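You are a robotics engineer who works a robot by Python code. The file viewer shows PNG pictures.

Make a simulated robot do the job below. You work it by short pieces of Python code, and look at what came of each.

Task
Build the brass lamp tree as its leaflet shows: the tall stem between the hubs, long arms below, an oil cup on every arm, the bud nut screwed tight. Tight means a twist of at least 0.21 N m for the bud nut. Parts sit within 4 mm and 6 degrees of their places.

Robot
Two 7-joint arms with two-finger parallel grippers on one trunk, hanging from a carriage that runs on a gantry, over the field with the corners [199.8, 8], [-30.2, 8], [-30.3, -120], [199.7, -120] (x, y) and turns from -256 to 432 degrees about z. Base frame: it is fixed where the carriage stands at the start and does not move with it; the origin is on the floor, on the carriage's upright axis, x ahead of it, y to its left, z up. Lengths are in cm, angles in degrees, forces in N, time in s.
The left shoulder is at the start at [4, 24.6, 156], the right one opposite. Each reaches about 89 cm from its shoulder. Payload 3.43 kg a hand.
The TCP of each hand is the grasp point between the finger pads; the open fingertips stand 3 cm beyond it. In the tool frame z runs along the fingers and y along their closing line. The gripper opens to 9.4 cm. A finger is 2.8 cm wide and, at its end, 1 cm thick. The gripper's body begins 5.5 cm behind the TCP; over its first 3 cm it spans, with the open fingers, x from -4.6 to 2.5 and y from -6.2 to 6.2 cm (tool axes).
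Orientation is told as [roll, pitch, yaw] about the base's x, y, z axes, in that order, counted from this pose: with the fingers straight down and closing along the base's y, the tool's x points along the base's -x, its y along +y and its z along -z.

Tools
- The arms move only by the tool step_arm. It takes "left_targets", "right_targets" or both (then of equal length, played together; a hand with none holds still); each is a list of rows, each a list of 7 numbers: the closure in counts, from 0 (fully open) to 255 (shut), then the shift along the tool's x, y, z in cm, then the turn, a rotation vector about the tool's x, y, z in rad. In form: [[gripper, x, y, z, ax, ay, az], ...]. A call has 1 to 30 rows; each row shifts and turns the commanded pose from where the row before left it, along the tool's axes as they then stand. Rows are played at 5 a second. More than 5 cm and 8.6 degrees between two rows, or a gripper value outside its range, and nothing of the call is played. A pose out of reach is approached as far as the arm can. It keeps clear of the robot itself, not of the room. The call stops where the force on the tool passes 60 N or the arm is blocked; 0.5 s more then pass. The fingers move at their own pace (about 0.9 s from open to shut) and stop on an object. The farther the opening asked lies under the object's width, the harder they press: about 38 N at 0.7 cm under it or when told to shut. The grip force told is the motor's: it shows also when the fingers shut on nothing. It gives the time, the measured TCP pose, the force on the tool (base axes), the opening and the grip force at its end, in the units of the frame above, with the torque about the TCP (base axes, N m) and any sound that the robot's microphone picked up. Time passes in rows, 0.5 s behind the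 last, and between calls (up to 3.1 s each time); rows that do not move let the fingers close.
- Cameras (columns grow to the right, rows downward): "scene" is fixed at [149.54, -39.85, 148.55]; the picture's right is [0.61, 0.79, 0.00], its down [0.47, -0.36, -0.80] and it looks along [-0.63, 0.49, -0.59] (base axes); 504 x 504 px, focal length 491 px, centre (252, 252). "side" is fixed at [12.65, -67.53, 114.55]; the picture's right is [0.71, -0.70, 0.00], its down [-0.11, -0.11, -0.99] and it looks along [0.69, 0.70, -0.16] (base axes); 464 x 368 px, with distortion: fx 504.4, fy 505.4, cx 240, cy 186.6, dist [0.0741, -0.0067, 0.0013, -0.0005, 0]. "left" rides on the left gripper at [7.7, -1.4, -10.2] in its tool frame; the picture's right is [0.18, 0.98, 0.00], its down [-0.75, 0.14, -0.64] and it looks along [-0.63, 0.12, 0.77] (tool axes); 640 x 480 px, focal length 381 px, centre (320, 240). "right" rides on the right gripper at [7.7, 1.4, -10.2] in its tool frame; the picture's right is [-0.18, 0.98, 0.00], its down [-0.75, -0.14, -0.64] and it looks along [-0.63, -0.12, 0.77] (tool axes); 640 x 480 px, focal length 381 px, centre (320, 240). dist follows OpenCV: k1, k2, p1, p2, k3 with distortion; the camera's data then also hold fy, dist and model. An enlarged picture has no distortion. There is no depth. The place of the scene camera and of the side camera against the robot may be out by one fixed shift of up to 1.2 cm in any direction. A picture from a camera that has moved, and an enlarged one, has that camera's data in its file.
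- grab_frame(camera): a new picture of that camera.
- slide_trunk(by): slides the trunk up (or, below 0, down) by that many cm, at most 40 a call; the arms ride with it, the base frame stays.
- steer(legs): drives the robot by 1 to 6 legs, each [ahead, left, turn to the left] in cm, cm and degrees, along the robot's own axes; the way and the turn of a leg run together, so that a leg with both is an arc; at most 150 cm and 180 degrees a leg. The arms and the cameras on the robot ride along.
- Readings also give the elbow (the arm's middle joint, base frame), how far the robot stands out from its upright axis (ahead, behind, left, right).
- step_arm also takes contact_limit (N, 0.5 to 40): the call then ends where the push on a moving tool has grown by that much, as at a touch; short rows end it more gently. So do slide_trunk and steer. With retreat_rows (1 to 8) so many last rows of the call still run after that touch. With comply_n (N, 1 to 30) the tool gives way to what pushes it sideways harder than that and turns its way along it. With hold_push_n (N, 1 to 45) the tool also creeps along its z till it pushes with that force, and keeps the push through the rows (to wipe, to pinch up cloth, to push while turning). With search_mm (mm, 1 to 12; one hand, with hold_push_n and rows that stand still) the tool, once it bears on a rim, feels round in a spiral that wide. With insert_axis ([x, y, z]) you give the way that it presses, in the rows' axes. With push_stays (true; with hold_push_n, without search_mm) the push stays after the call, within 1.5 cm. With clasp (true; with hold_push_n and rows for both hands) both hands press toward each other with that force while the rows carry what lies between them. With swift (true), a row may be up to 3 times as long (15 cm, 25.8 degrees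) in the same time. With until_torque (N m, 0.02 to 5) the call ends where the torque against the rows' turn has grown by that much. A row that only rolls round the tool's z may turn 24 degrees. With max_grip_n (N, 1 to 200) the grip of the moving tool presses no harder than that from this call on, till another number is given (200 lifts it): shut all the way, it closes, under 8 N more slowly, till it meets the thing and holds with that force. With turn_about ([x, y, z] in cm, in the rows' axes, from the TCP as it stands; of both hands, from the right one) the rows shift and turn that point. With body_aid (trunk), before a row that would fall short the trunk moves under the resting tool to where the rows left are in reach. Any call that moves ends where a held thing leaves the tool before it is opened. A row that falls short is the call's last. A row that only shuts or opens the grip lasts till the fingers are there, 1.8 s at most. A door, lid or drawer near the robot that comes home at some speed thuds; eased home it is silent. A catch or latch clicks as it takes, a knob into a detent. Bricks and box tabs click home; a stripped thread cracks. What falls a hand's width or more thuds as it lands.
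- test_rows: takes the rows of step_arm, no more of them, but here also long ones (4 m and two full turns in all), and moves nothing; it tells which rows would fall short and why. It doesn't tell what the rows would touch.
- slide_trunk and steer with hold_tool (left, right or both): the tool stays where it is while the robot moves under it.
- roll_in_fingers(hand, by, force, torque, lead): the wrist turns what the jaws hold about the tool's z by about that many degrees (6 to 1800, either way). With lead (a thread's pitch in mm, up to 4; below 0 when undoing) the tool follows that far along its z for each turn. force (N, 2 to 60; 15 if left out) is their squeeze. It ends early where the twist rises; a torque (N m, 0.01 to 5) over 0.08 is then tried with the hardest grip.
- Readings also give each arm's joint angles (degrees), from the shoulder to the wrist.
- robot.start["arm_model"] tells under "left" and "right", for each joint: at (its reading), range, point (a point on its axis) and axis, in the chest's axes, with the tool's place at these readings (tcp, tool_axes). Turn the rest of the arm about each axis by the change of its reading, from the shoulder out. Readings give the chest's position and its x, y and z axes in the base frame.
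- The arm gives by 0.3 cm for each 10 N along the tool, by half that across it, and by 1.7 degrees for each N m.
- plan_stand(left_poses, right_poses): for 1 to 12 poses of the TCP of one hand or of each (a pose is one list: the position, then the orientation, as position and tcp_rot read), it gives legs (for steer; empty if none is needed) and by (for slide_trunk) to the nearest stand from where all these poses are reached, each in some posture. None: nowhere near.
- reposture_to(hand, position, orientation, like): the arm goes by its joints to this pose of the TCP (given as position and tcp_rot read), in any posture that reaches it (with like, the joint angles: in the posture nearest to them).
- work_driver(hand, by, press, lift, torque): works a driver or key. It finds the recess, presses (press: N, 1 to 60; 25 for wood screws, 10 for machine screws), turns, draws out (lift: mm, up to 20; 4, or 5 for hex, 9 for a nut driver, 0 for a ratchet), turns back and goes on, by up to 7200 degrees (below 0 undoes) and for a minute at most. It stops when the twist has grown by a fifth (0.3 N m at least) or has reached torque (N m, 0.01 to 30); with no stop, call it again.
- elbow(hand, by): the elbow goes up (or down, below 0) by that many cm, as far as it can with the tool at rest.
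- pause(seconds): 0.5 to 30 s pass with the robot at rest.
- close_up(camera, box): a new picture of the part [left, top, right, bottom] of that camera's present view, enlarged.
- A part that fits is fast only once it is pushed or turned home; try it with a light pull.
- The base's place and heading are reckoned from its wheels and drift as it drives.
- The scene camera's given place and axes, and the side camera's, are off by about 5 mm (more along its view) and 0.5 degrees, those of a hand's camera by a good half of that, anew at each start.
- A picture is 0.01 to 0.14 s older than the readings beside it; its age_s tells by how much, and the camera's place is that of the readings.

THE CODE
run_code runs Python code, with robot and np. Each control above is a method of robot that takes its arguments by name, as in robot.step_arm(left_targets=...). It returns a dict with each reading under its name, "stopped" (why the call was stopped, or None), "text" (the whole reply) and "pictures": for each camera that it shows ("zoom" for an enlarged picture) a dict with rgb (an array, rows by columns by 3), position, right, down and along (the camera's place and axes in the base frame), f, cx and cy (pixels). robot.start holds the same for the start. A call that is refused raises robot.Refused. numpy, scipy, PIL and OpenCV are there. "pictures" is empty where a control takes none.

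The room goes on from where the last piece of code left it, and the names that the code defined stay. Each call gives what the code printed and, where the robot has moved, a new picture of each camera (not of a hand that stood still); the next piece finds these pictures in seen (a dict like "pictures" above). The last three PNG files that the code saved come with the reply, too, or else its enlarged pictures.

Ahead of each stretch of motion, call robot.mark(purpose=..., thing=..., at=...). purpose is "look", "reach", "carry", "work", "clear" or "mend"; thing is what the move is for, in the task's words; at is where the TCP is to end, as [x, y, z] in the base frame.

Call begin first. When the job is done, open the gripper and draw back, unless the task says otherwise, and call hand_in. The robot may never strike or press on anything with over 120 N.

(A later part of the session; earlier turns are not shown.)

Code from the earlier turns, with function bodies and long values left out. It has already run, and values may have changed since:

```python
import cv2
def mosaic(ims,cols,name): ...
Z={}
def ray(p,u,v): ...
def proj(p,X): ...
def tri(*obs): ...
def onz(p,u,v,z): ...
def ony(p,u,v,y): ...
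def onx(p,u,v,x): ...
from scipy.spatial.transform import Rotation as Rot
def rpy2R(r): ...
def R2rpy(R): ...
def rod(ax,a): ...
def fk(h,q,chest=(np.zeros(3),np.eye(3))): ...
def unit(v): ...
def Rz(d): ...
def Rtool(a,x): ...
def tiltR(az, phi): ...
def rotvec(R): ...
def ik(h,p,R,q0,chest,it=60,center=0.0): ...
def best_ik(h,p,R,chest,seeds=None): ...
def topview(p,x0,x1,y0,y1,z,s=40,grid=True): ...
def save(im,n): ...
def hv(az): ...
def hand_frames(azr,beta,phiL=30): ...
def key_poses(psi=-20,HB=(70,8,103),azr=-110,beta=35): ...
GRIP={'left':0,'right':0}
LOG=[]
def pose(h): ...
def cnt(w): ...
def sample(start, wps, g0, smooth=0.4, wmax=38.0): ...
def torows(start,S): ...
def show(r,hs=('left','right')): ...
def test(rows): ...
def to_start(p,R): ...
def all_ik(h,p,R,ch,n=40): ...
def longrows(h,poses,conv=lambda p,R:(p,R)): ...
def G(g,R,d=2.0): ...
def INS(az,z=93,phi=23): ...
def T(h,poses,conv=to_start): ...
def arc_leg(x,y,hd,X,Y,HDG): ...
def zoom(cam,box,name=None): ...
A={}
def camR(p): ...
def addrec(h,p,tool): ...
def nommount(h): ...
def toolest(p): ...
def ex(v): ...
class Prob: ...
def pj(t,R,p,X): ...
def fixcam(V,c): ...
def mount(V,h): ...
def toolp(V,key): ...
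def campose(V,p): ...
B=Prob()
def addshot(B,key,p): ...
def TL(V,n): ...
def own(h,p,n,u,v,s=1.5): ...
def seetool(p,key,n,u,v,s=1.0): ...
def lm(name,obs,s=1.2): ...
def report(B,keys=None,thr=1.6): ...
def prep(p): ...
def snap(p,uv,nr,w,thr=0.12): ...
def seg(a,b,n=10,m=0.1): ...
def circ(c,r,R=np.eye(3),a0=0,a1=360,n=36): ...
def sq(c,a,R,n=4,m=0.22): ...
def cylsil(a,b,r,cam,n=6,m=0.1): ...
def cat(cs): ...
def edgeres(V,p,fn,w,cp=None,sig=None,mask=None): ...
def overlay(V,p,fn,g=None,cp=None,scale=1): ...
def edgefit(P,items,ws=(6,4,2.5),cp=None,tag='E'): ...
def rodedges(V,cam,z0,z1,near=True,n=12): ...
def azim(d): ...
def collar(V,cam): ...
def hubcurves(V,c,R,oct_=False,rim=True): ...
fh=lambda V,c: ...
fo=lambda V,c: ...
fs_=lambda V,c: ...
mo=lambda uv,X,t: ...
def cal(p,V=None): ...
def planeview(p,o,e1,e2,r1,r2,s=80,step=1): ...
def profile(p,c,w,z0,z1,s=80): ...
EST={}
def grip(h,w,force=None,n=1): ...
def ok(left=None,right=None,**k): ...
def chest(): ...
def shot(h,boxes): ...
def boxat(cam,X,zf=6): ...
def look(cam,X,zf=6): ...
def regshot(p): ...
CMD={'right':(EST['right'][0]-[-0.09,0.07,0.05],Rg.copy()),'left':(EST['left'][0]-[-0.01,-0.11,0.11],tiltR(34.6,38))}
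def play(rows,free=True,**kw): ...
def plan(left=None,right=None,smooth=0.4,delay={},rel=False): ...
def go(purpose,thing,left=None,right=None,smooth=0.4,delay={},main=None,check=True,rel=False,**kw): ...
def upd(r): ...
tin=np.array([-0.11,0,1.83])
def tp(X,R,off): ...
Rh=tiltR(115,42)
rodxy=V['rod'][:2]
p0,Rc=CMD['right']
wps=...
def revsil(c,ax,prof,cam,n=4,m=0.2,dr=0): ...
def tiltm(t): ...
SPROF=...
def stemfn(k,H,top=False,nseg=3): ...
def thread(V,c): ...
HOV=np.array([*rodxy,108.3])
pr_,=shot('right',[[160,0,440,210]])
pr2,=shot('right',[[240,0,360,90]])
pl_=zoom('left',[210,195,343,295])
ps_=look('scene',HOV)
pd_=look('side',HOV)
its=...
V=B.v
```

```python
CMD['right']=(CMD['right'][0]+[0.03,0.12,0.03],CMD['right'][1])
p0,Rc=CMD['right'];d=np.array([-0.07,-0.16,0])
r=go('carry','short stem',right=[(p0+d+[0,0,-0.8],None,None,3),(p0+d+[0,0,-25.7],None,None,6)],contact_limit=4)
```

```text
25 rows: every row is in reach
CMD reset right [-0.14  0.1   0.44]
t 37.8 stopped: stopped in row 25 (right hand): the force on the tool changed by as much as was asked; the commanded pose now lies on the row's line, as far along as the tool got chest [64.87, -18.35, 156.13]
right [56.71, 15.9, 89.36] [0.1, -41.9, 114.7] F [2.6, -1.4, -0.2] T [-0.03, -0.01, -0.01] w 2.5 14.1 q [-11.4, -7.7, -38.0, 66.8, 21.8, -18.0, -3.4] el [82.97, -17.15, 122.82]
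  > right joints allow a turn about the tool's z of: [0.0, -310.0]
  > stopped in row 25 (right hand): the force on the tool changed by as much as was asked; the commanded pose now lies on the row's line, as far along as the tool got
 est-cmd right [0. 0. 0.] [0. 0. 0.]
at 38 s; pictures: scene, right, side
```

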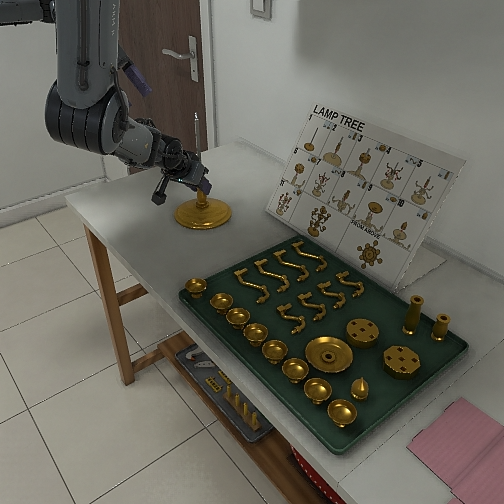

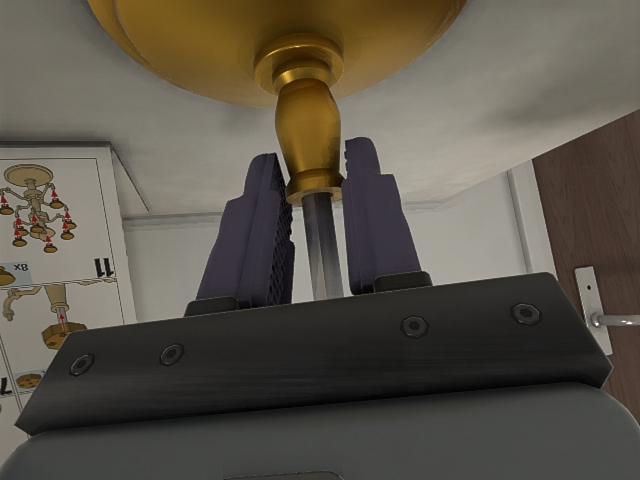

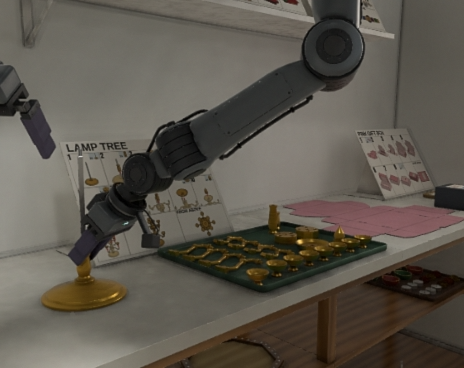

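```python
CMD['right']=(np.array([*(p0+d)[:2],89.36]),Rc)
def play(rows,free=True,**kw):
    n=len(next(iter(rows.values())));parts=(n+29)//30;m=int(np.ceil(n/parts))
    for i in range(0,n,m):
        r=upd(robot.step_arm(**{h+'_targets':v[i:i+m] for h,v in rows.items()},**kw))
        LOG.append({k:v for k,v in r.items() if k!='pictures'})
        for h in rows:
            GRIP[h]=rows[h][i:i+m][-1][0];p,R=CMD[h];path=[]
            for w in rows[h][i:i+m]:
                for s in np.linspace(0,1,21): path.append((p+s*R@np.array(w[1:4]),R@Rot.from_rotvec(s*np.array(w[4:])).as_matrix()))
                p,R=path[-1]
            CMD[h]=(p,R)
            if r['stopped']: CMD[h]=min(path,key=lambda a:np.linalg.norm(a[0]-EST[h][0])+5*np.linalg.norm(a[1]-EST[h][1]))
            if np.linalg.norm(CMD[h][0]-EST[h][0])>0.7: print('CMD reset',h,EST[h][0]-CMD[h][0]);CMD[h]=EST[h]
        if r['stopped']: break
    show(r,list(rows))
    for h in rows: print(' est-cmd',h,EST[h][0]-CMD[h][0],np.degrees(rotvec(EST[h][1]@CMD[h][1].T)))
    return r
def go(purpose,thing,left=None,right=None,smooth=0.4,delay={},main=None,check=True,rel=False,first={},**kw):
    g0=dict(GRIP)
    for h,w in first.items(): GRIP[h]=255 if w is None else int(round(cnt(w)))
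    rows,S=plan(left,right,smooth,delay,rel)
    if first:
        for h in rows: rows[h]=[[GRIP[h],0,0,0,0,0,0]]+rows[h]
    GRIP.update(g0)
    if check:
        t=test(rows)
        if 'every row' not in t['text']: raise RuntimeError('short')
    h=main or ('right' if right else 'left')
    robot.mark(purpose=purpose,thing=thing,at=[round(float(x),2) for x in S[h][-1][0]])
    return play(rows,**kw)
p0,Rc=CMD['right']
r=go('clear','short stem',right=[(p0-7*Rc[:,2],None,None,12)],first={'right':4.4})
V=B.v;Rg=tiltR(45,44);offH=np.array([0.6,0,2.5]);pg=tp(V['hub'][:3]-[0,0,0.8],Rg,offH)
r=go('reach','round hub',right=[(np.array([85,8,97.]),tiltR(80,43),cnt(7.4),22),(pg-8*Rg[:,2]+[0,0,1],Rg,None,20),(pg-4*Rg[:,2],Rg,None,9)],smooth=0.6)
```

```text
6 rows: every row is in reach
t 40.1 stopped: None chest [64.85, -18.35, 156.13]
right [58.86, 11.8, 94.9] [0.1, -41.8, 114.6] F [0.2, 0.2, -0.4] T [-0.01, 0.04, -0.01] w 4.4 0.1 q [-21.6, -2.3, -41.2, 86.4, 26.5, -24.8, -8.7] el [86.29, -22.88, 124.09]
  > right joints allow a turn about the tool's z of: [20.0, -310.0]
 est-cmd right [0.02 0.15 0.32] [-0.21  0.   -0.35]
18 rows: every row is in reach
t 44.0 stopped: None chest [64.85, -18.34, 156.14]
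right [108.97, 12.96, 86.61] [0.3, -43.9, 44.6] F [0.3, 0.0, -0.1] T [-0.02, -0.01, 0.0] w 7.29 0.0 q [-23.5, 10.0, 0.3, 74.2, 27.5, -20.7, 39.0] el [95.81, -22.26, 124.06]
  > right joints allow a turn about the tool's z of: [100.0, -360.0]
 est-cmd right [-0.14 -0.    0.06] [ 0.08  0.25 -0.14]
at 44 s; pictures: scene, right, side
```

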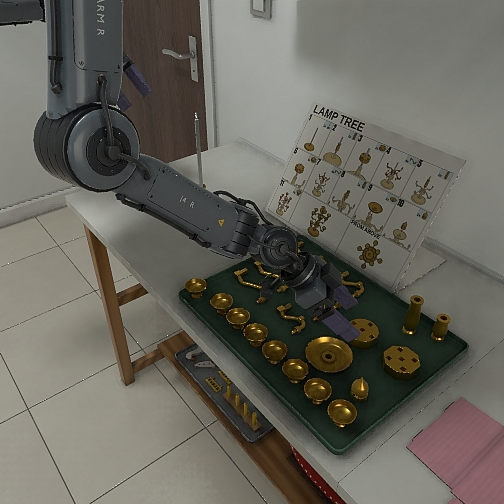

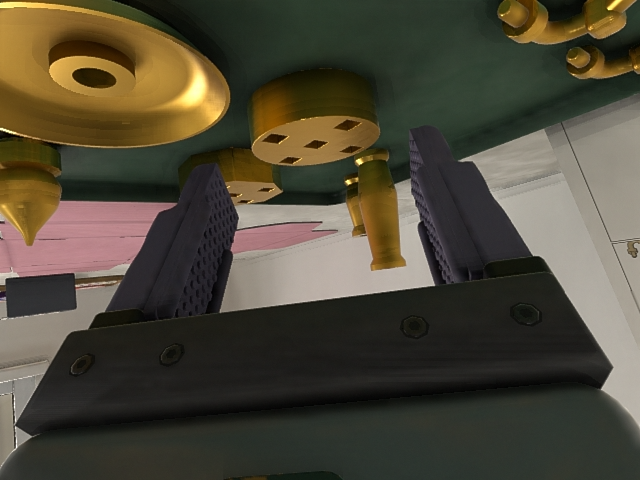

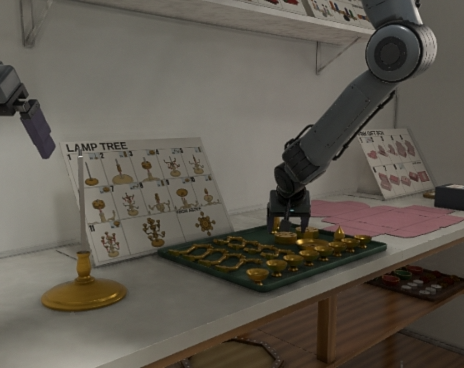

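```python
def regshot(p,s=0.07):
    if p['key'] not in B.v: B.add(p['key'],np.zeros(6),[s,s,s,.1,.1,.1])
pa,pb=shot('right',[[230,55,400,182],[0,0,240,180]]);regshot(pa)
save(overlay(B.v,pa,fh),'a.png')
its=[(pa,fh)]
edgefit(B,its,ws=(9,6,4,2.5),tag='E4');report(B,['right',pa['key'],'hub'],9)
V=B.v;t,R=toolp(V,pa['key']);print(t,CMD['right'][0],R2rpy(R))
mosaic([overlay(B.v,pa,fh),pb['rgb']],2,'b.png')
```

```text
edges n/rms px: [(116, 0.79)]
cost 263.0987393966393
right [ 0.17  0.03 -0.14 -0.44  0.11  0.24] [0.02 0.01 0.05 0.06 0.07 0.05]
R10 [ 0.06  0.   -0.07 -0.02  0.06 -0.  ] [0.04 0.04 0.04 0.08 0.08 0.1 ]
hub [111.91  15.86  82.29  -0.2 ] [0.04 0.04 0.05 0.16]
[108.97  12.97  86.55] [109.05  12.97  86.57] [  0.37 -43.83  44.6 ]
at 44 s; pictures: a.png, b.png
```

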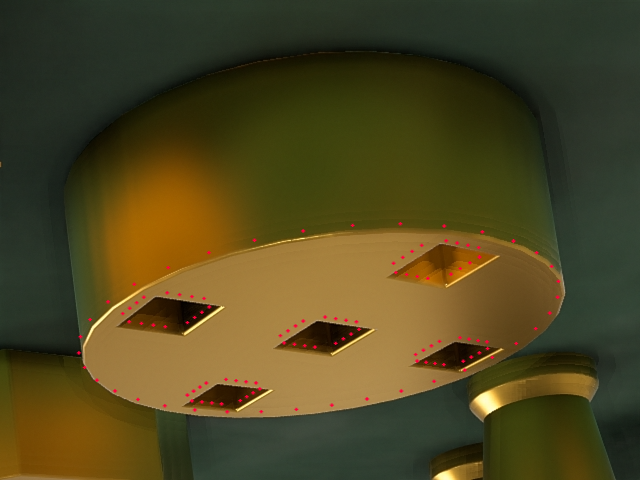

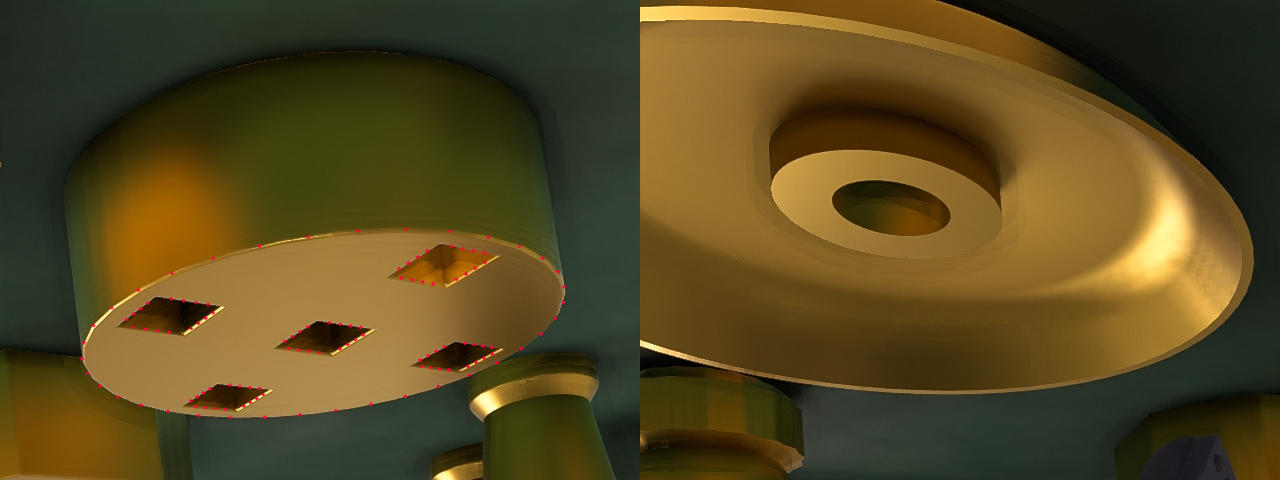

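```python
EST['right']=toolp(V,pa['key']);pg=tp(V['hub'][:3]-[0,0,0.8],Rg,offH)
r=go('reach','round hub',right=[(pg,Rg,None,6)],rel=True)
r=grip('right',None,36)
pa,=shot('right',[[200,90,440,270]]);save(pa['rgb'],'a.png')
```

```text
6 rows: every row is in reach
t 45.6 stopped: None chest [64.86, -18.34, 156.14]
right [111.01, 15.02, 83.81] [-0.2, -44.1, 45.1] F [0.0, -0.2, 0.6] T [0.0, -0.05, 0.0] w 7.29 0.0 q [-16.3, 10.9, 1.2, 62.2, 24.8, -16.3, 41.0] el [95.96, -18.2, 123.09]
  > right joints allow a turn about the tool's z of: [130.0, -360.0]
 est-cmd right [-0.05  0.12  0.08] [ 0.02  0.15 -0.22]
t 47.2 stopped: None chest [64.85, -18.35, 156.14]
right [110.97, 14.97, 83.81] [-0.2, -44.0, 45.0] F [-0.1, -0.5, 1.2] T [0.05, 0.07, -0.02] w 5.83 37.8 q [-16.4, 10.9, 1.1, 62.3, 24.9, -16.3, 40.9] el [96.07, -18.19, 123.21]
  > right joints allow a turn about the tool's z of: [130.0, -360.0]
 est-cmd right [-0.1   0.06  0.07] [-0.04  0.18 -0.26]
at 47 s; pictures: scene, right, side, a.png
```

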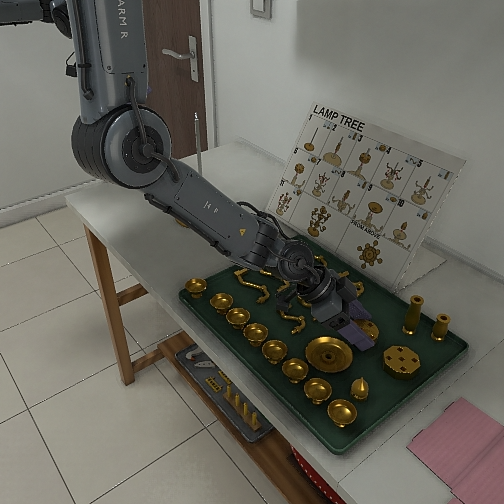

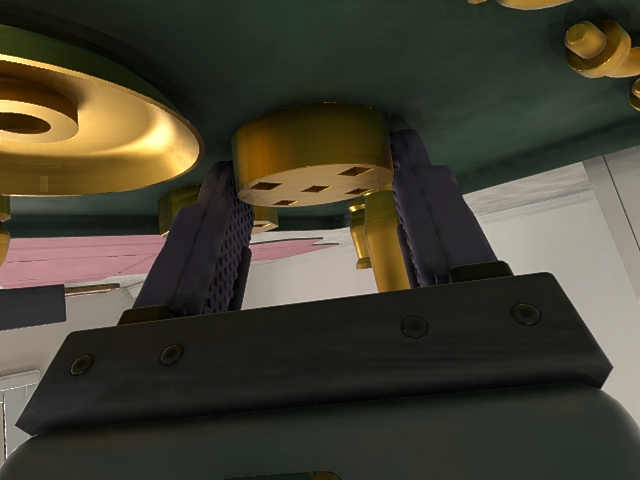

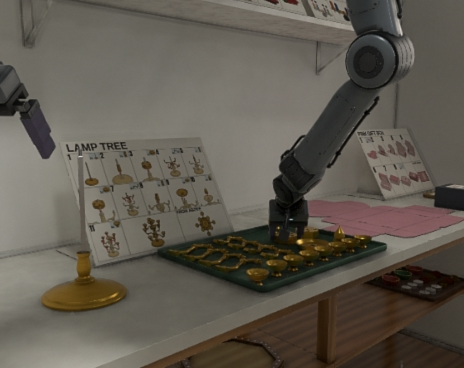

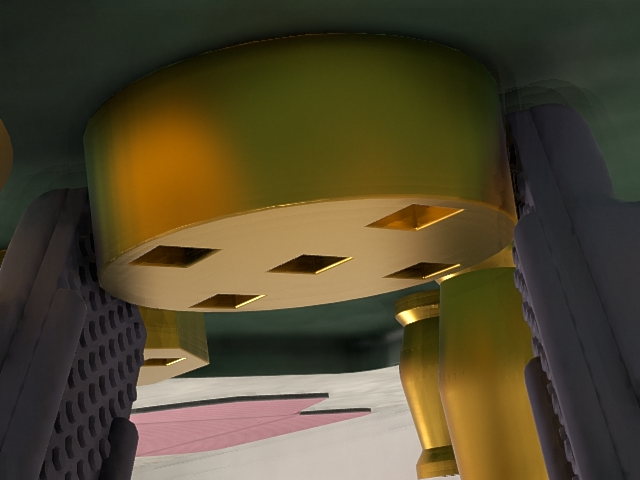

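```python
V=B.v;rodxy=V['rod'][:2]
CMD['right']=(CMD['right'][0],ex([0,0,-0.25])@CMD['right'][1])
Rh=tiltR(45+90+V['rod'][2]-V['hub'][3],44);p0,Rc=CMD['right']
wps=[(p0+[0,0,6],None,None,9),(tp([76,17,110],tiltR(100,44),offH),tiltR(100,44),None,20),(tp([*rodxy,109.55],Rh,offH),Rh,None,14)]
r=go('carry','round hub',right=wps,smooth=0.6)
def hover_pics(X,rbox=[180,0,440,215]):
    pr_,pr2=shot('right',[rbox,[240,0,400,120]]);regshot(pr_)
    pl_=zoom('left',[180,170,367,310]);pl_['key']='L0'
    return pr_,pr2,pl_,look('scene',X),look('side',X)
HOV=np.array([*rodxy,110.35]);pr_,pr2,pl_,ps_,pd_=hover_pics(HOV-[0,0,2])
B.add('hA',[*HOV,0,0,V['rod'][2]],[1,1,1,5,5,10])
def Rof(v): return ex([v[3],v[4],0])@Rz(v[5])
def hubside(k,top=True,a_=55,sil=False):
    def f(V,cam):
        c=V[k][:3];R=Rof(V[k]);a=azim(cam-HOV);Rt=ex([V[k][3],V[k][4],0]);r=V['hubd'][0]+0.02
        cs=[circ(c-1.98*R[:,2],r,Rt,a-a_,a+a_,16)]
        if top: cs+=hubcurves(V,c,R,rim=False)+[circ(c,r-0.02,Rt,a-a_,a+a_,16),circ(c,r-0.02,Rt,a+130,a+230,10)]
        return cs
    return f
its=[(pr_,hubside('hA')),(pl_,hubside('hA',False)),(ps_,hubside('hA')),(pd_,hubside('hA',False)),(pr2,lambda V,c:thread(V,c)+rodedges(V,c,104.3,105.4,True,6))]
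mosaic([overlay(B.v,*it) for it in its[:5]],3,'a.png')
```

```text
24 rows: every row is in reach
t 52.4 stopped: None chest [64.85, -18.36, 156.14]
right [56.81, 15.56, 111.97] [0.2, -44.2, 115.4] F [-0.2, -0.3, -4.0] T [-0.02, -0.01, -0.01] w 5.83 37.7 q [-21.4, -6.1, -47.8, 111.6, 44.5, -43.8, -31.5] el [83.97, -22.81, 123.84]
  > right joints allow a turn about the tool's z of: [10.0, -360.0]
 est-cmd right [-0.02 -0.35  0.14] [0.11 0.17 0.33]
at 52 s; pictures: scene, right, side, a.png
```

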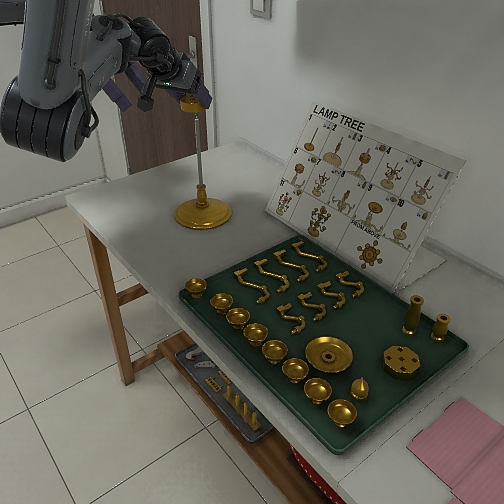

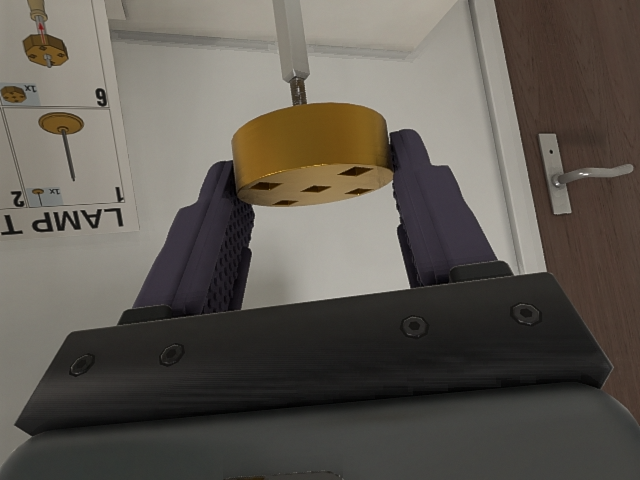

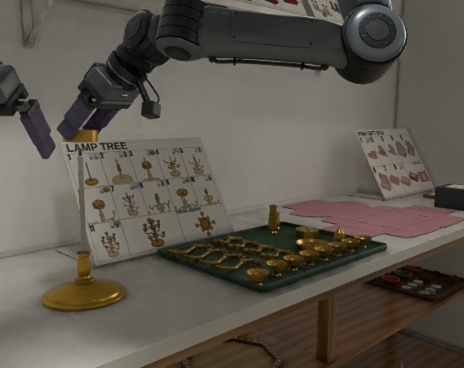

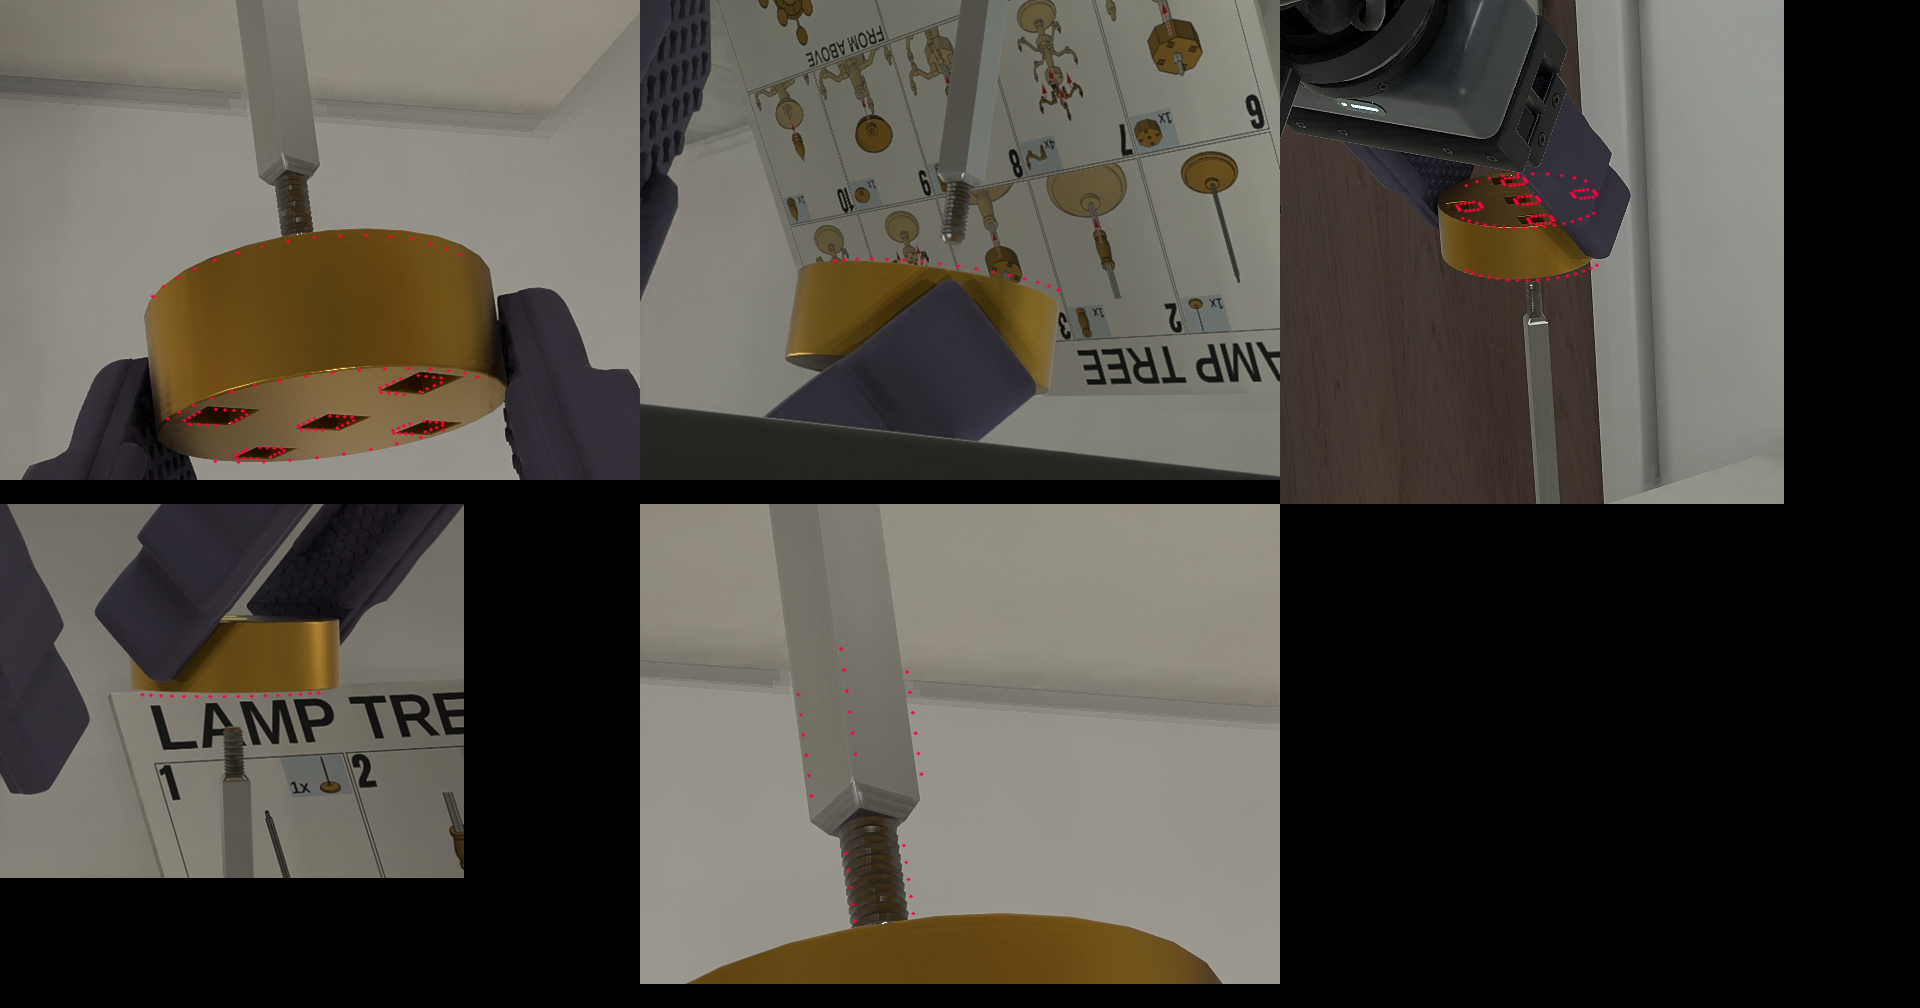

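```python
B.v['hA'][:3]+=[-0.05,-0.33,0.12]
def notpurple(p):
    im=cv2.GaussianBlur(p['rgb'],(0,0),1.0).astype(int)
    m=((im[...,2]>im[...,1]+4)&(im[...,2]>=im[...,0]-2))|(im.max(-1)<14)
    m=cv2.morphologyEx(m.astype(np.uint8),cv2.MORPH_OPEN,np.ones((5,5),np.uint8))
    m=cv2.dilate(m,np.ones((9,9),np.uint8))>0
    def f(uv,X,t):
        u=np.clip(uv[:,0].astype(int),0,m.shape[1]-1);v=np.clip(uv[:,1].astype(int),0,m.shape[0]-1);return ~m[v,u]
    return f
def hubsil(k):
    def f(V,cam):
        c=V[k][:3];R=Rof(V[k]);return cylsil(c,c-2*R[:,2],V['hubd'][0]+0.03,cam,8)
    return f
def both(*fs): return lambda V,c:sum([f(V,c) for f in fs],[])
for n,u,v in [(('b2',1,1),21,125),(('b1',1,1),63,132),(('b1',1,-1),168,151),(('b2',1,-1),212,159)]: seetool(ps_,pr_['key'],n,u,v)
its=[(pr_,both(hubside('hA'),hubsil('hA')),notpurple(pr_)),(pl_,both(hubside('hA',False),hubsil('hA'),lambda V,c:rodedges(V,c,102,105.3,True,6)),notpurple(pl_)),(ps_,both(hubside('hA'),hubsil('hA')),lambda uv,X,t:notpurple(ps_)(uv,X,t)&(uv[:,1]>188)),(pd_,both(hubside('hA',False),hubsil('hA')),notpurple(pd_)),(pr2,lambda V,c:rodedges(V,c,103,105.4,True,10))]
edgefit(B,its,ws=(7,5,3,2.5),tag='E5');report(B,['scene','side','left','right','L0',pr_['key'],'rod','hA','hubd'],2.5)
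V=B.v;print('offset',V['hA'][:2]-V['rod'][:2],'tool',toolp(V,pr_['key'])[0],'cmd',CMD['right'][0])
mosaic([overlay(B.v,*it[:2]) for it in its[:5]],3,'a.png')
```

```text
edges n/rms px: [(127, 0.57), (49, 0.78), (80, 0.66), (25, 0.94), (26, 0.14)]
cost 325.41060777413963
scene [ 0.53 -0.86 -0.12 -0.04  0.36  0.23] [0.08 0.09 0.1  0.04 0.05 0.03]
side [ 0.57 -0.02 -0.48  0.42  0.02 -0.41] [0.09 0.15 0.1  0.05 0.07 0.03]
left [ 0.06 -0.26 -0.13 -0.19  0.26  0.41] [0.02 0.01 0.04 0.07 0.07 0.05]
right [ 0.18  0.03 -0.13 -0.45  0.14  0.24] [0.02 0.01 0.04 0.06 0.07 0.05]
L0 [-0.04  0.02 -0.01  0.06 -0.02  0.07] [0.04 0.04 0.03 0.06 0.06 0.07]
R13 [-0.03 -0.    0.02 -0.04  0.03  0.05] [0.04 0.03 0.03 0.08 0.07 0.09]
rod [ 56.32  17.12 -20.02] [0.03 0.04 0.23]
hA [ 56.28  16.69 110.46   0.02   0.54 -19.38] [0.03 0.04 0.04 0.13 0.12 0.44]
hubd [2.93 0.86 2.2 ] [0.   0.01 0.01]
offset [-0.03 -0.43] tool [ 56.82  15.57 111.92] cmd [ 56.87  15.93 111.77]
at 52 s; pictures: a.png
```

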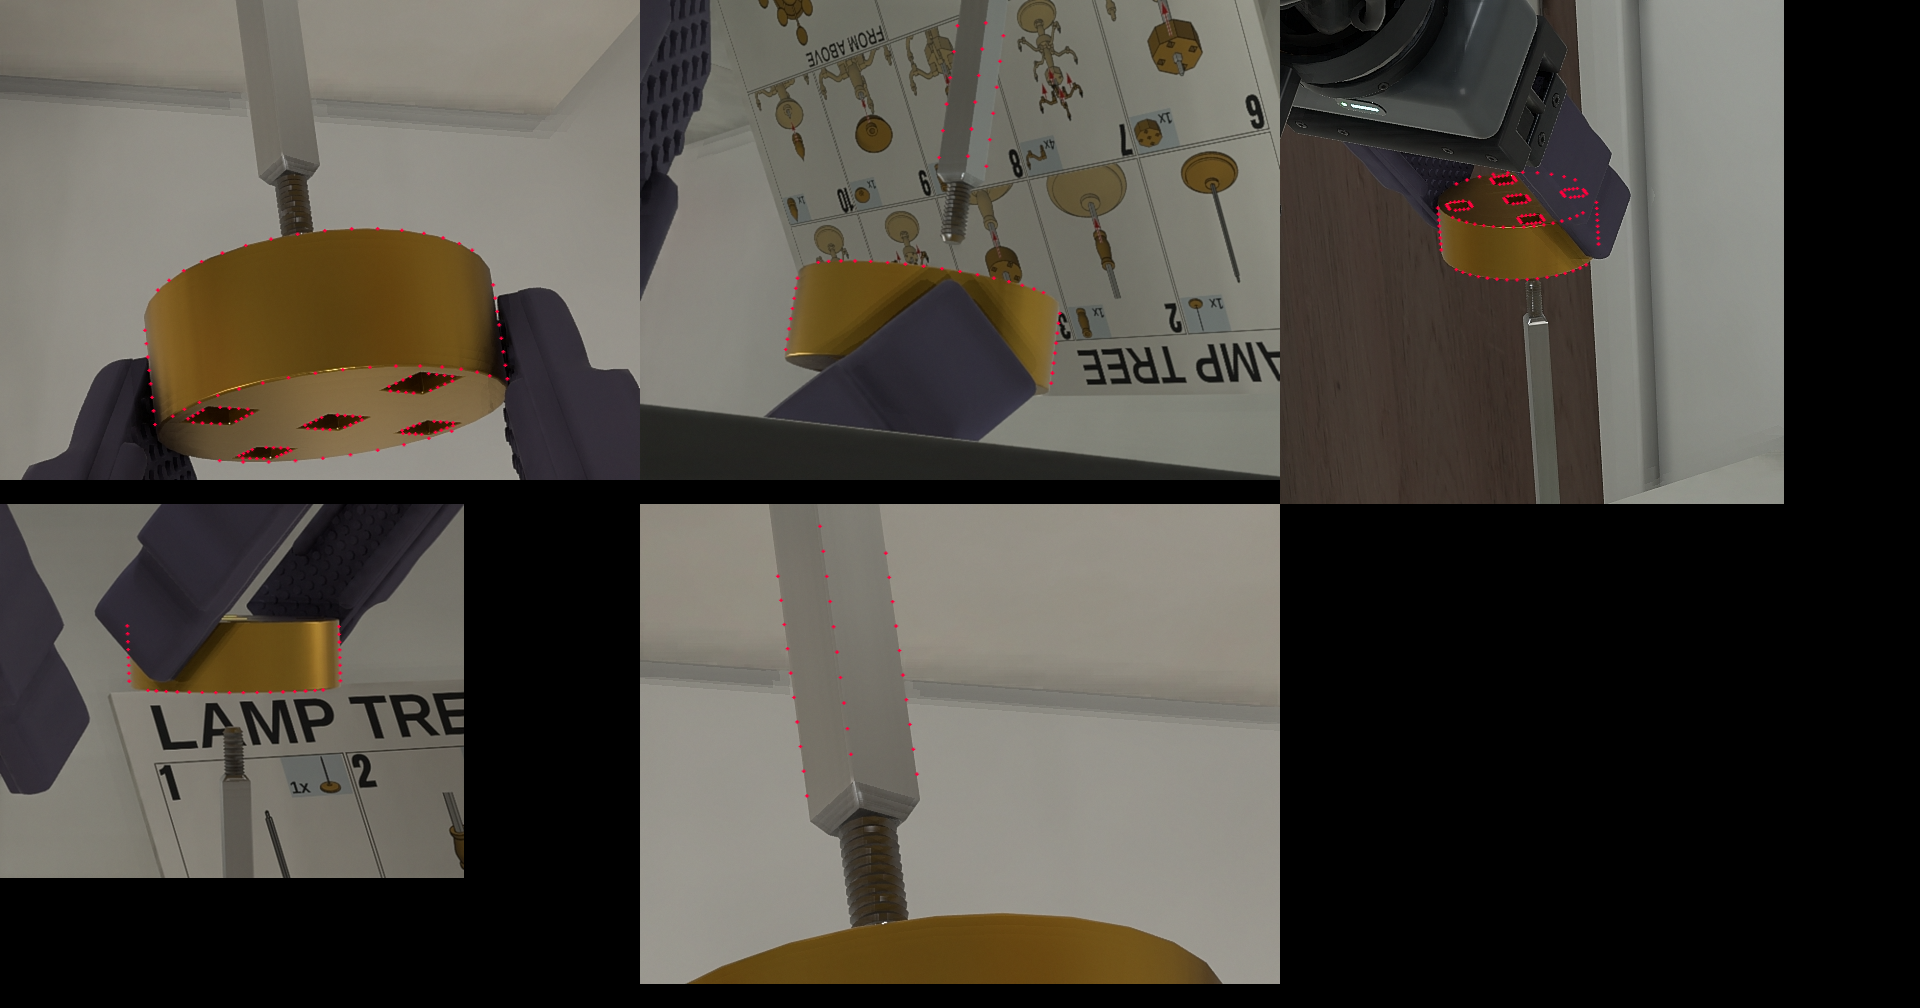

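```python
def corr(h,X,dX,dR=np.eye(3)):
    p,R=CMD[h];return np.array(X)+dX+dR@(p-X),dR@R
def sync(h,t,R,w=1.0):
    p,Rc=CMD[h];CMD[h]=(p+w*(t-p),ex(w*np.degrees(rotvec(R@Rc.T)))@Rc)
sync('right',*toolp(V,pr_['key']),0.8)
c=V['hA'][:3];dR=Rz(V['rod'][2])@Rof(V['hA']).T
p,R=corr('right',c,np.array([*V['rod'][:2],109.6])-c,dR)
r=go('carry','round hub',right=[(p,R,None,2.5)])
def hubfit(k,z,tag,oct_=False):
    global HOV,pr_,pr2,pl_,ps_,pd_
    HOV=np.array([*B.v['rod'][:2],z]);pr_,pr2,pl_,ps_,pd_=hover_pics(HOV-[0,0,2])
    B.add(k,[*HOV,0,0,B.v['rod'][2]],[1,1,1,5,5,10])
    v0=proj(cal(ps_),HOV)[1]
    its=[(pr_,both(hubside(k),hubsil(k)),notpurple(pr_)),(pl_,both(hubside(k,False),hubsil(k),lambda V,c:rodedges(V,c,102,105.3,True,6)),notpurple(pl_)),(ps_,both(hubside(k),hubsil(k)),lambda uv,X,t,m=notpurple(ps_):m(uv,X,t)&(uv[:,1]>v0-10)),(pd_,both(hubside(k,False),hubsil(k)),notpurple(pd_)),(pr2,lambda V,c:rodedges(V,c,103,105.0,True,10))]
    edgefit(B,its,ws=(9,6,4,2.5),tag=tag);report(B,['L0',pr_['key'],'rod',k],3)
    V=B.v;print('offset',V[k][:2]-V['rod'][:2],'tool',toolp(V,pr_['key'])[0],'cmd',CMD['right'][0])
    mosaic([overlay(B.v,*it[:2]) for it in its[:4]],2,'a.png')
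hubfit('hB',109.6,'E6')
```

```text
4 rows: every row is in reach
t 53.5 stopped: None chest [64.86, -18.36, 156.14]
right [56.87, 16.0, 110.93] [-0.5, -44.3, 115.3] F [0.5, 0.3, -3.3] T [-0.05, -0.02, 0.0] w 5.83 37.4 q [-21.0, -6.1, -47.0, 109.8, 43.3, -42.7, -30.0] el [84.57, -23.14, 124.01]
  > right joints allow a turn about the tool's z of: [0.0, -360.0]
 est-cmd right [ 0.03 -0.03 -0.07] [0.39 0.24 0.14]
edges n/rms px: [(127, 0.58), (50, 0.92), (80, 0.56), (25, 0.91), (26, 0.11)]
cost 388.07863291131423
L0 [-0.05  0.02 -0.01  0.06 -0.02  0.08] [0.04 0.04 0.03 0.06 0.06 0.07]
R14 [ 0.02 -0.01  0.04  0.02 -0.08 -0.  ] [0.03 0.04 0.03 0.09 0.07 0.1 ]
rod [ 56.31  17.12 -19.99] [0.03 0.04 0.2 ]
hB [ 56.37  17.15 109.54   0.41   0.13 -19.98] [0.03 0.04 0.04 0.14 0.12 0.44]
offset [0.06 0.03] tool [ 56.89  16.02 111.01] cmd [ 56.84  16.07 111.04]
at 54 s; pictures: scene, right, side, a.png
```

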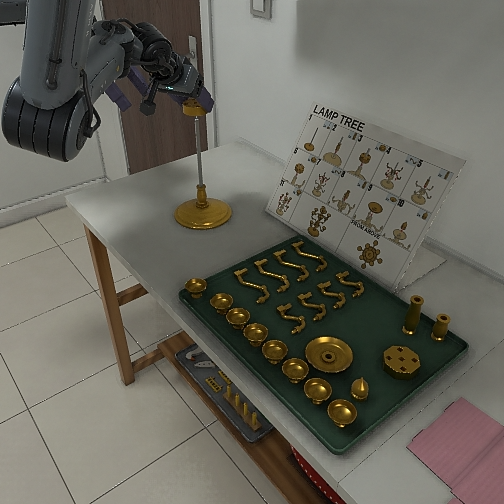

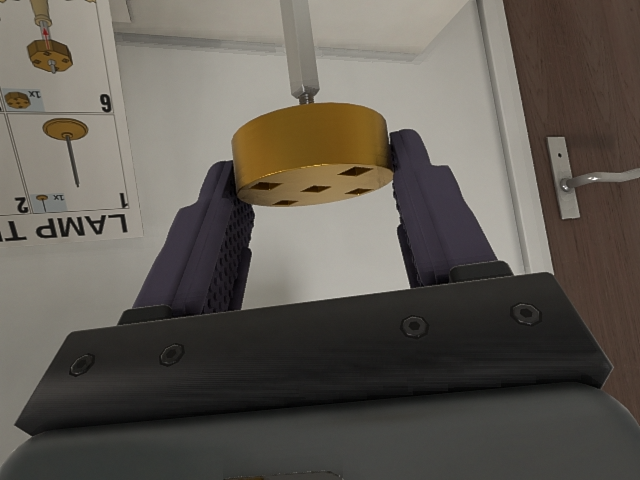

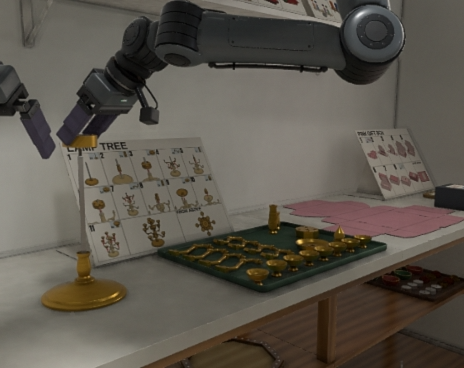

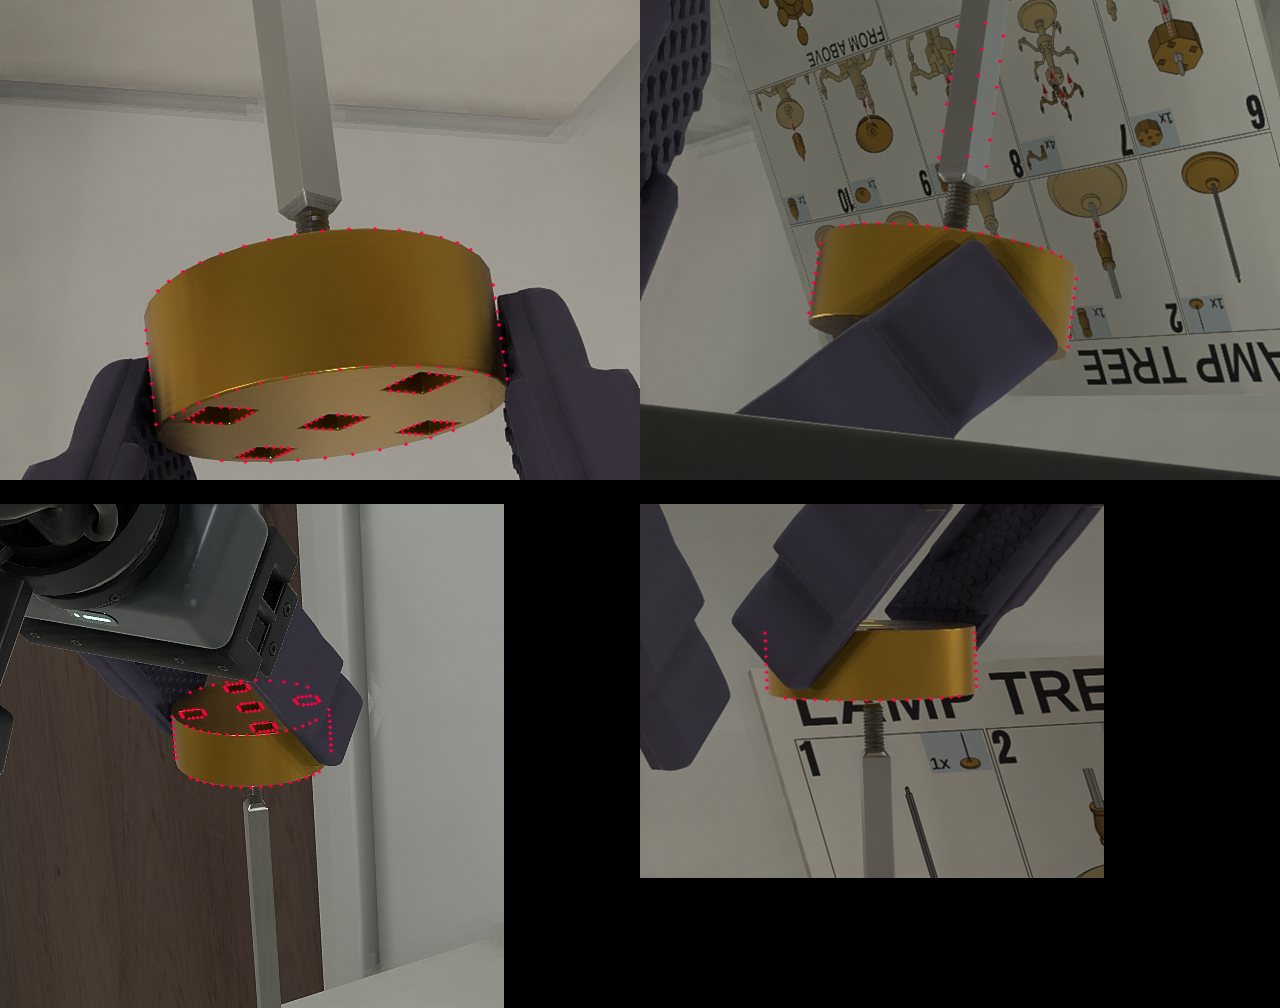

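```python
p0,Rc=CMD['right']
r=go('carry','round hub',right=[(p0+[-0.05,-0.03,-1.0],None,None,3),(p0+[-0.02,-0.06,-19.9],None,None,6)],contact_limit=5)
print('went',p0-EST['right'][0])
```

```text
20 rows: every row is in reach
t 55.3 stopped: stopped in row 5 (right hand): the force on the tool changed by as much as was asked; the commanded pose now lies on the row's line, as far along as the tool got chest [64.86, -18.36, 156.14]
right [56.87, 15.94, 109.11] [-0.5, -44.1, 114.8] F [0.2, 0.1, -4.2] T [-0.02, -0.01, 0.02] w 5.83 37.8 q [-21.0, -5.8, -46.0, 106.9, 40.7, -40.7, -26.7] el [84.42, -22.87, 124.47]
  > right joints allow a turn about the tool's z of: [10.0, -360.0]
  > stopped in row 5 (right hand): the force on the tool changed by as much as was asked; the commanded pose now lies on the row's line, as far along as the tool got
 est-cmd right [ 0.13 -0.05  0.  ] [ 0.22  0.12 -0.39]
went [-0.09  0.08  1.89]
at 55 s; pictures: scene, right, side
```

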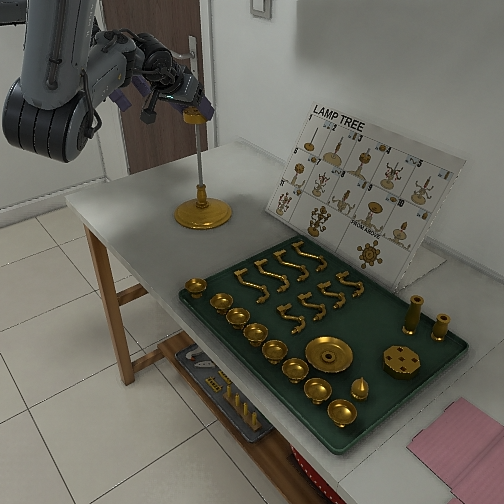

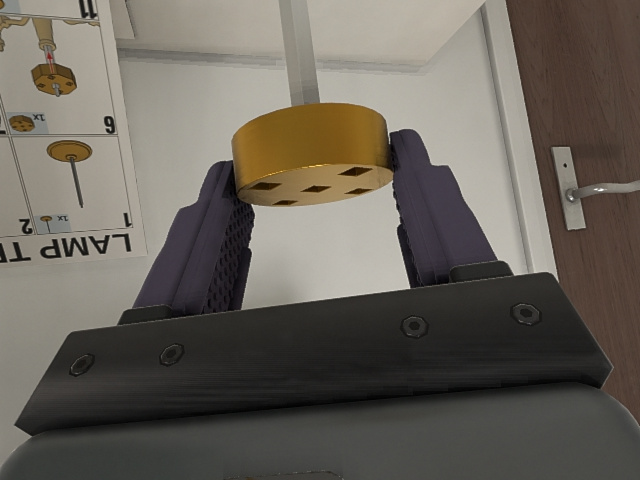

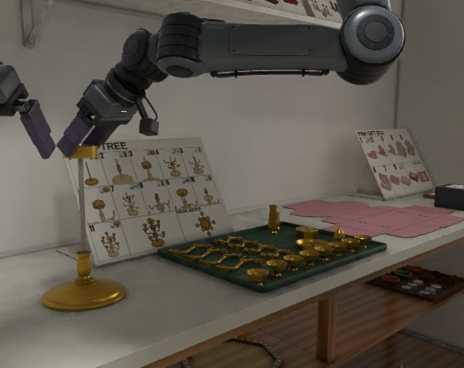

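```python
import copy
def frozen():
    P=Prob();base={k:v.copy() for k,v in B.v.items()}
    return P,base
class Local(Prob):
    # a small fit on top of the fixed calibration
    pass
def localfit(params,items,ws=(8,5,3,2.5),extra=[]):
    P=Prob();base=B.v
    for k,(val,sig) in params.items(): P.add(k,val,sig)
    class M(dict):
        def __init__(s,V): s.V=V
        def __getitem__(s,k): return s.V[k] if k in params else base[k]
    cp=lambda V,p:campose(M(V),p)
    its=[(it[0],(lambda V,c,f=it[1]:f(M(V),c)))+tuple(it[2:]) for it in items]
    for n,g in extra: P.res.append((n,lambda V,g=g:g(M(V))))
    if extra: P.solve()
    edgefit(P,its,ws,cp)
    out=dict(base);out.update(P.v)
    for k in params: print(' ',k,P.v[k],P.sd[k])
    return out
SS=[.07,.07,.07,.1,.1,.1]
HOV=np.array([*B.v['rod'][:2],107.65])
pr_,=shot('right',[[180,0,440,215]]);pl_=zoom('left',[180,150,367,290]);pl_['key']='L0';ps_=look('scene',HOV-[0,0,3]);pd_=look('side',HOV-[0,0,3])
k='hC';v0=proj(cal(ps_),HOV)[1];rr_=lambda n:(lambda V,c:rodedges(V,c,100.5,104.0,n,8))
its=[(pr_,both(hubside(k),hubsil(k),rr_(True)),notpurple(pr_)),(pl_,both(hubside(k,False),hubsil(k),rr_(True)),notpurple(pl_)),(ps_,both(hubside(k),hubsil(k),rr_(False)),lambda uv,X,t,m=notpurple(ps_):m(uv,X,t)&(uv[:,1]>v0-10)),(pd_,both(hubside(k,False),hubsil(k),rr_(False)),notpurple(pd_))]
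W=localfit({k:([*HOV,0,0,-20],[1,1,1,5,5,10]),'rod':(B.v['rod'],[.5,.5,3]),pr_['key']:(np.zeros(6),SS)},its)
print('offset',W[k][:2]-W['rod'][:2],'rod moved',W['rod']-B.v['rod'],toolp(W,pr_['key'])[0],CMD['right'][0])
mosaic([overlay(W,*it[:2]) for it in its[:4]],2,'a.png')
```

```text
edges n/rms px: [(151, 0.51), (55, 0.87), (91, 0.61), (40, 0.62)]
  hC [ 56.33  17.13 107.67   0.11  -0.01 -20.4 ] [0.01 0.01 0.01 0.14 0.13 0.47]
  rod [ 56.31  17.14 -20.47] [0.01 0.01 0.76]
  R15 [-0.09  0.   -0.01  0.02 -0.02  0.  ] [0.02 0.03 0.01 0.09 0.08 0.1 ]
offset [ 0.02 -0.01] rod moved [ 0.    0.02 -0.48] [ 56.84  15.99 109.14] [ 56.79  16.04 109.15]
at 55 s; pictures: a.png
```

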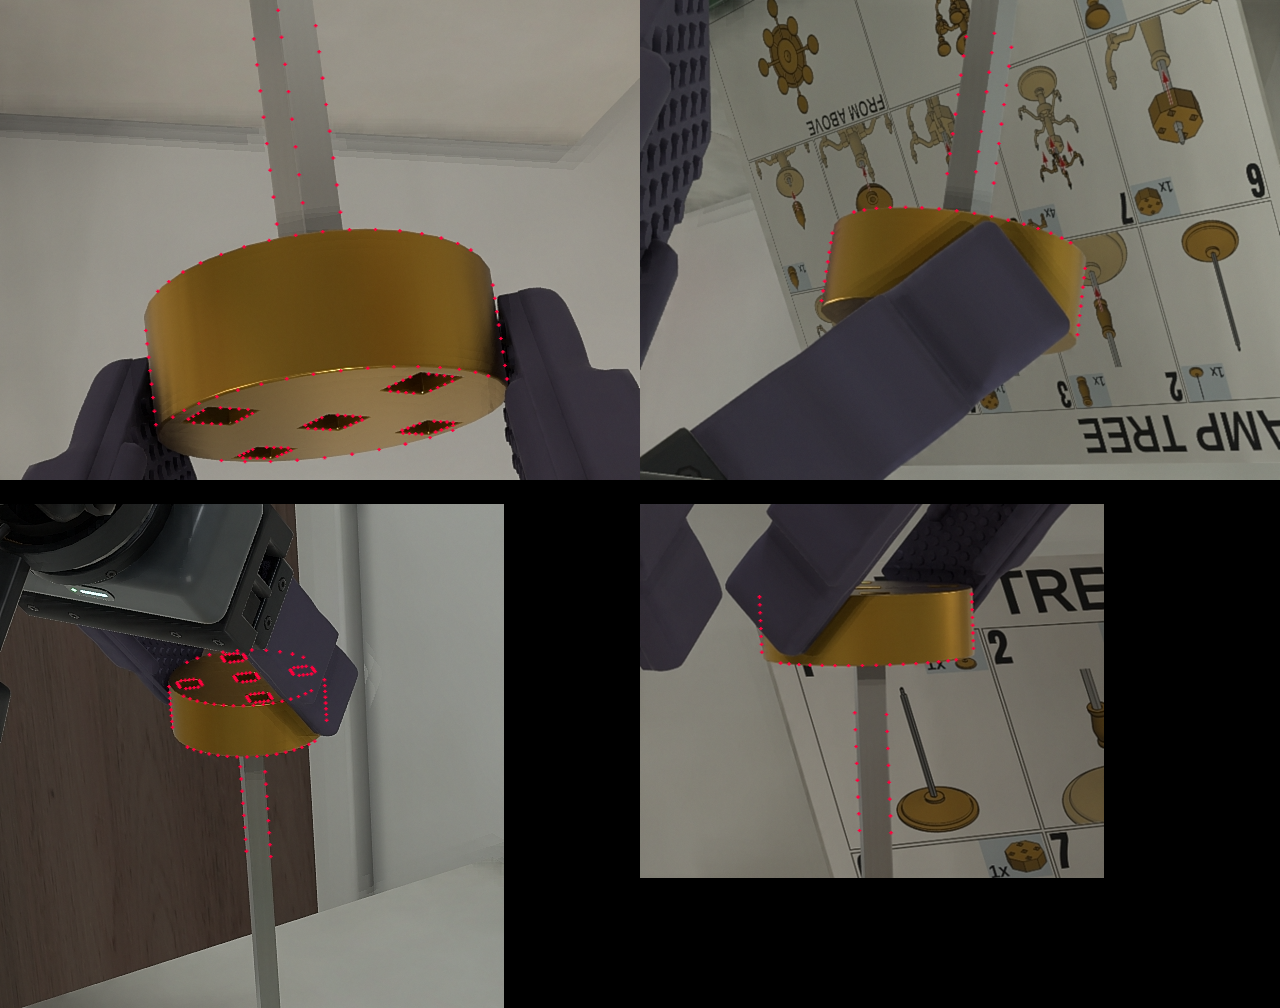

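```python
p0,Rc=CMD['right']
r=go('carry','round hub',right=[(p0+[-0.01,0,-0.6],None,None,1.5),(p0+[0.03,-0.03,-18.0],None,None,6)],contact_limit=6)
print('went',p0-EST['right'][0])
```

```text
19 rows: every row is in reach
t 63.5 stopped: stopped in row 19 (right hand): the force on the tool changed by as much as was asked; the commanded pose now lies on the row's line, as far along as the tool got chest [64.85, -18.36, 156.13]
right [56.76, 16.01, 91.53] [-0.3, -44.1, 114.8] F [0.2, 0.1, -3.2] T [-0.07, -0.04, 0.01] w 5.83 37.6 q [-13.9, -7.2, -37.7, 72.3, 22.4, -18.3, -6.3] el [83.69, -18.75, 123.37]
  > right joints allow a turn about the tool's z of: [0.0, -310.0]
  > stopped in row 19 (right hand): the force on the tool changed by as much as was asked; the commanded pose now lies on the row's line, as far along as the tool got
 est-cmd right [-0.05  0.02  0.  ] [ 0.09  0.2  -0.19]
went [ 0.02  0.01 17.55]
at 64 s; pictures: scene, right, side
```

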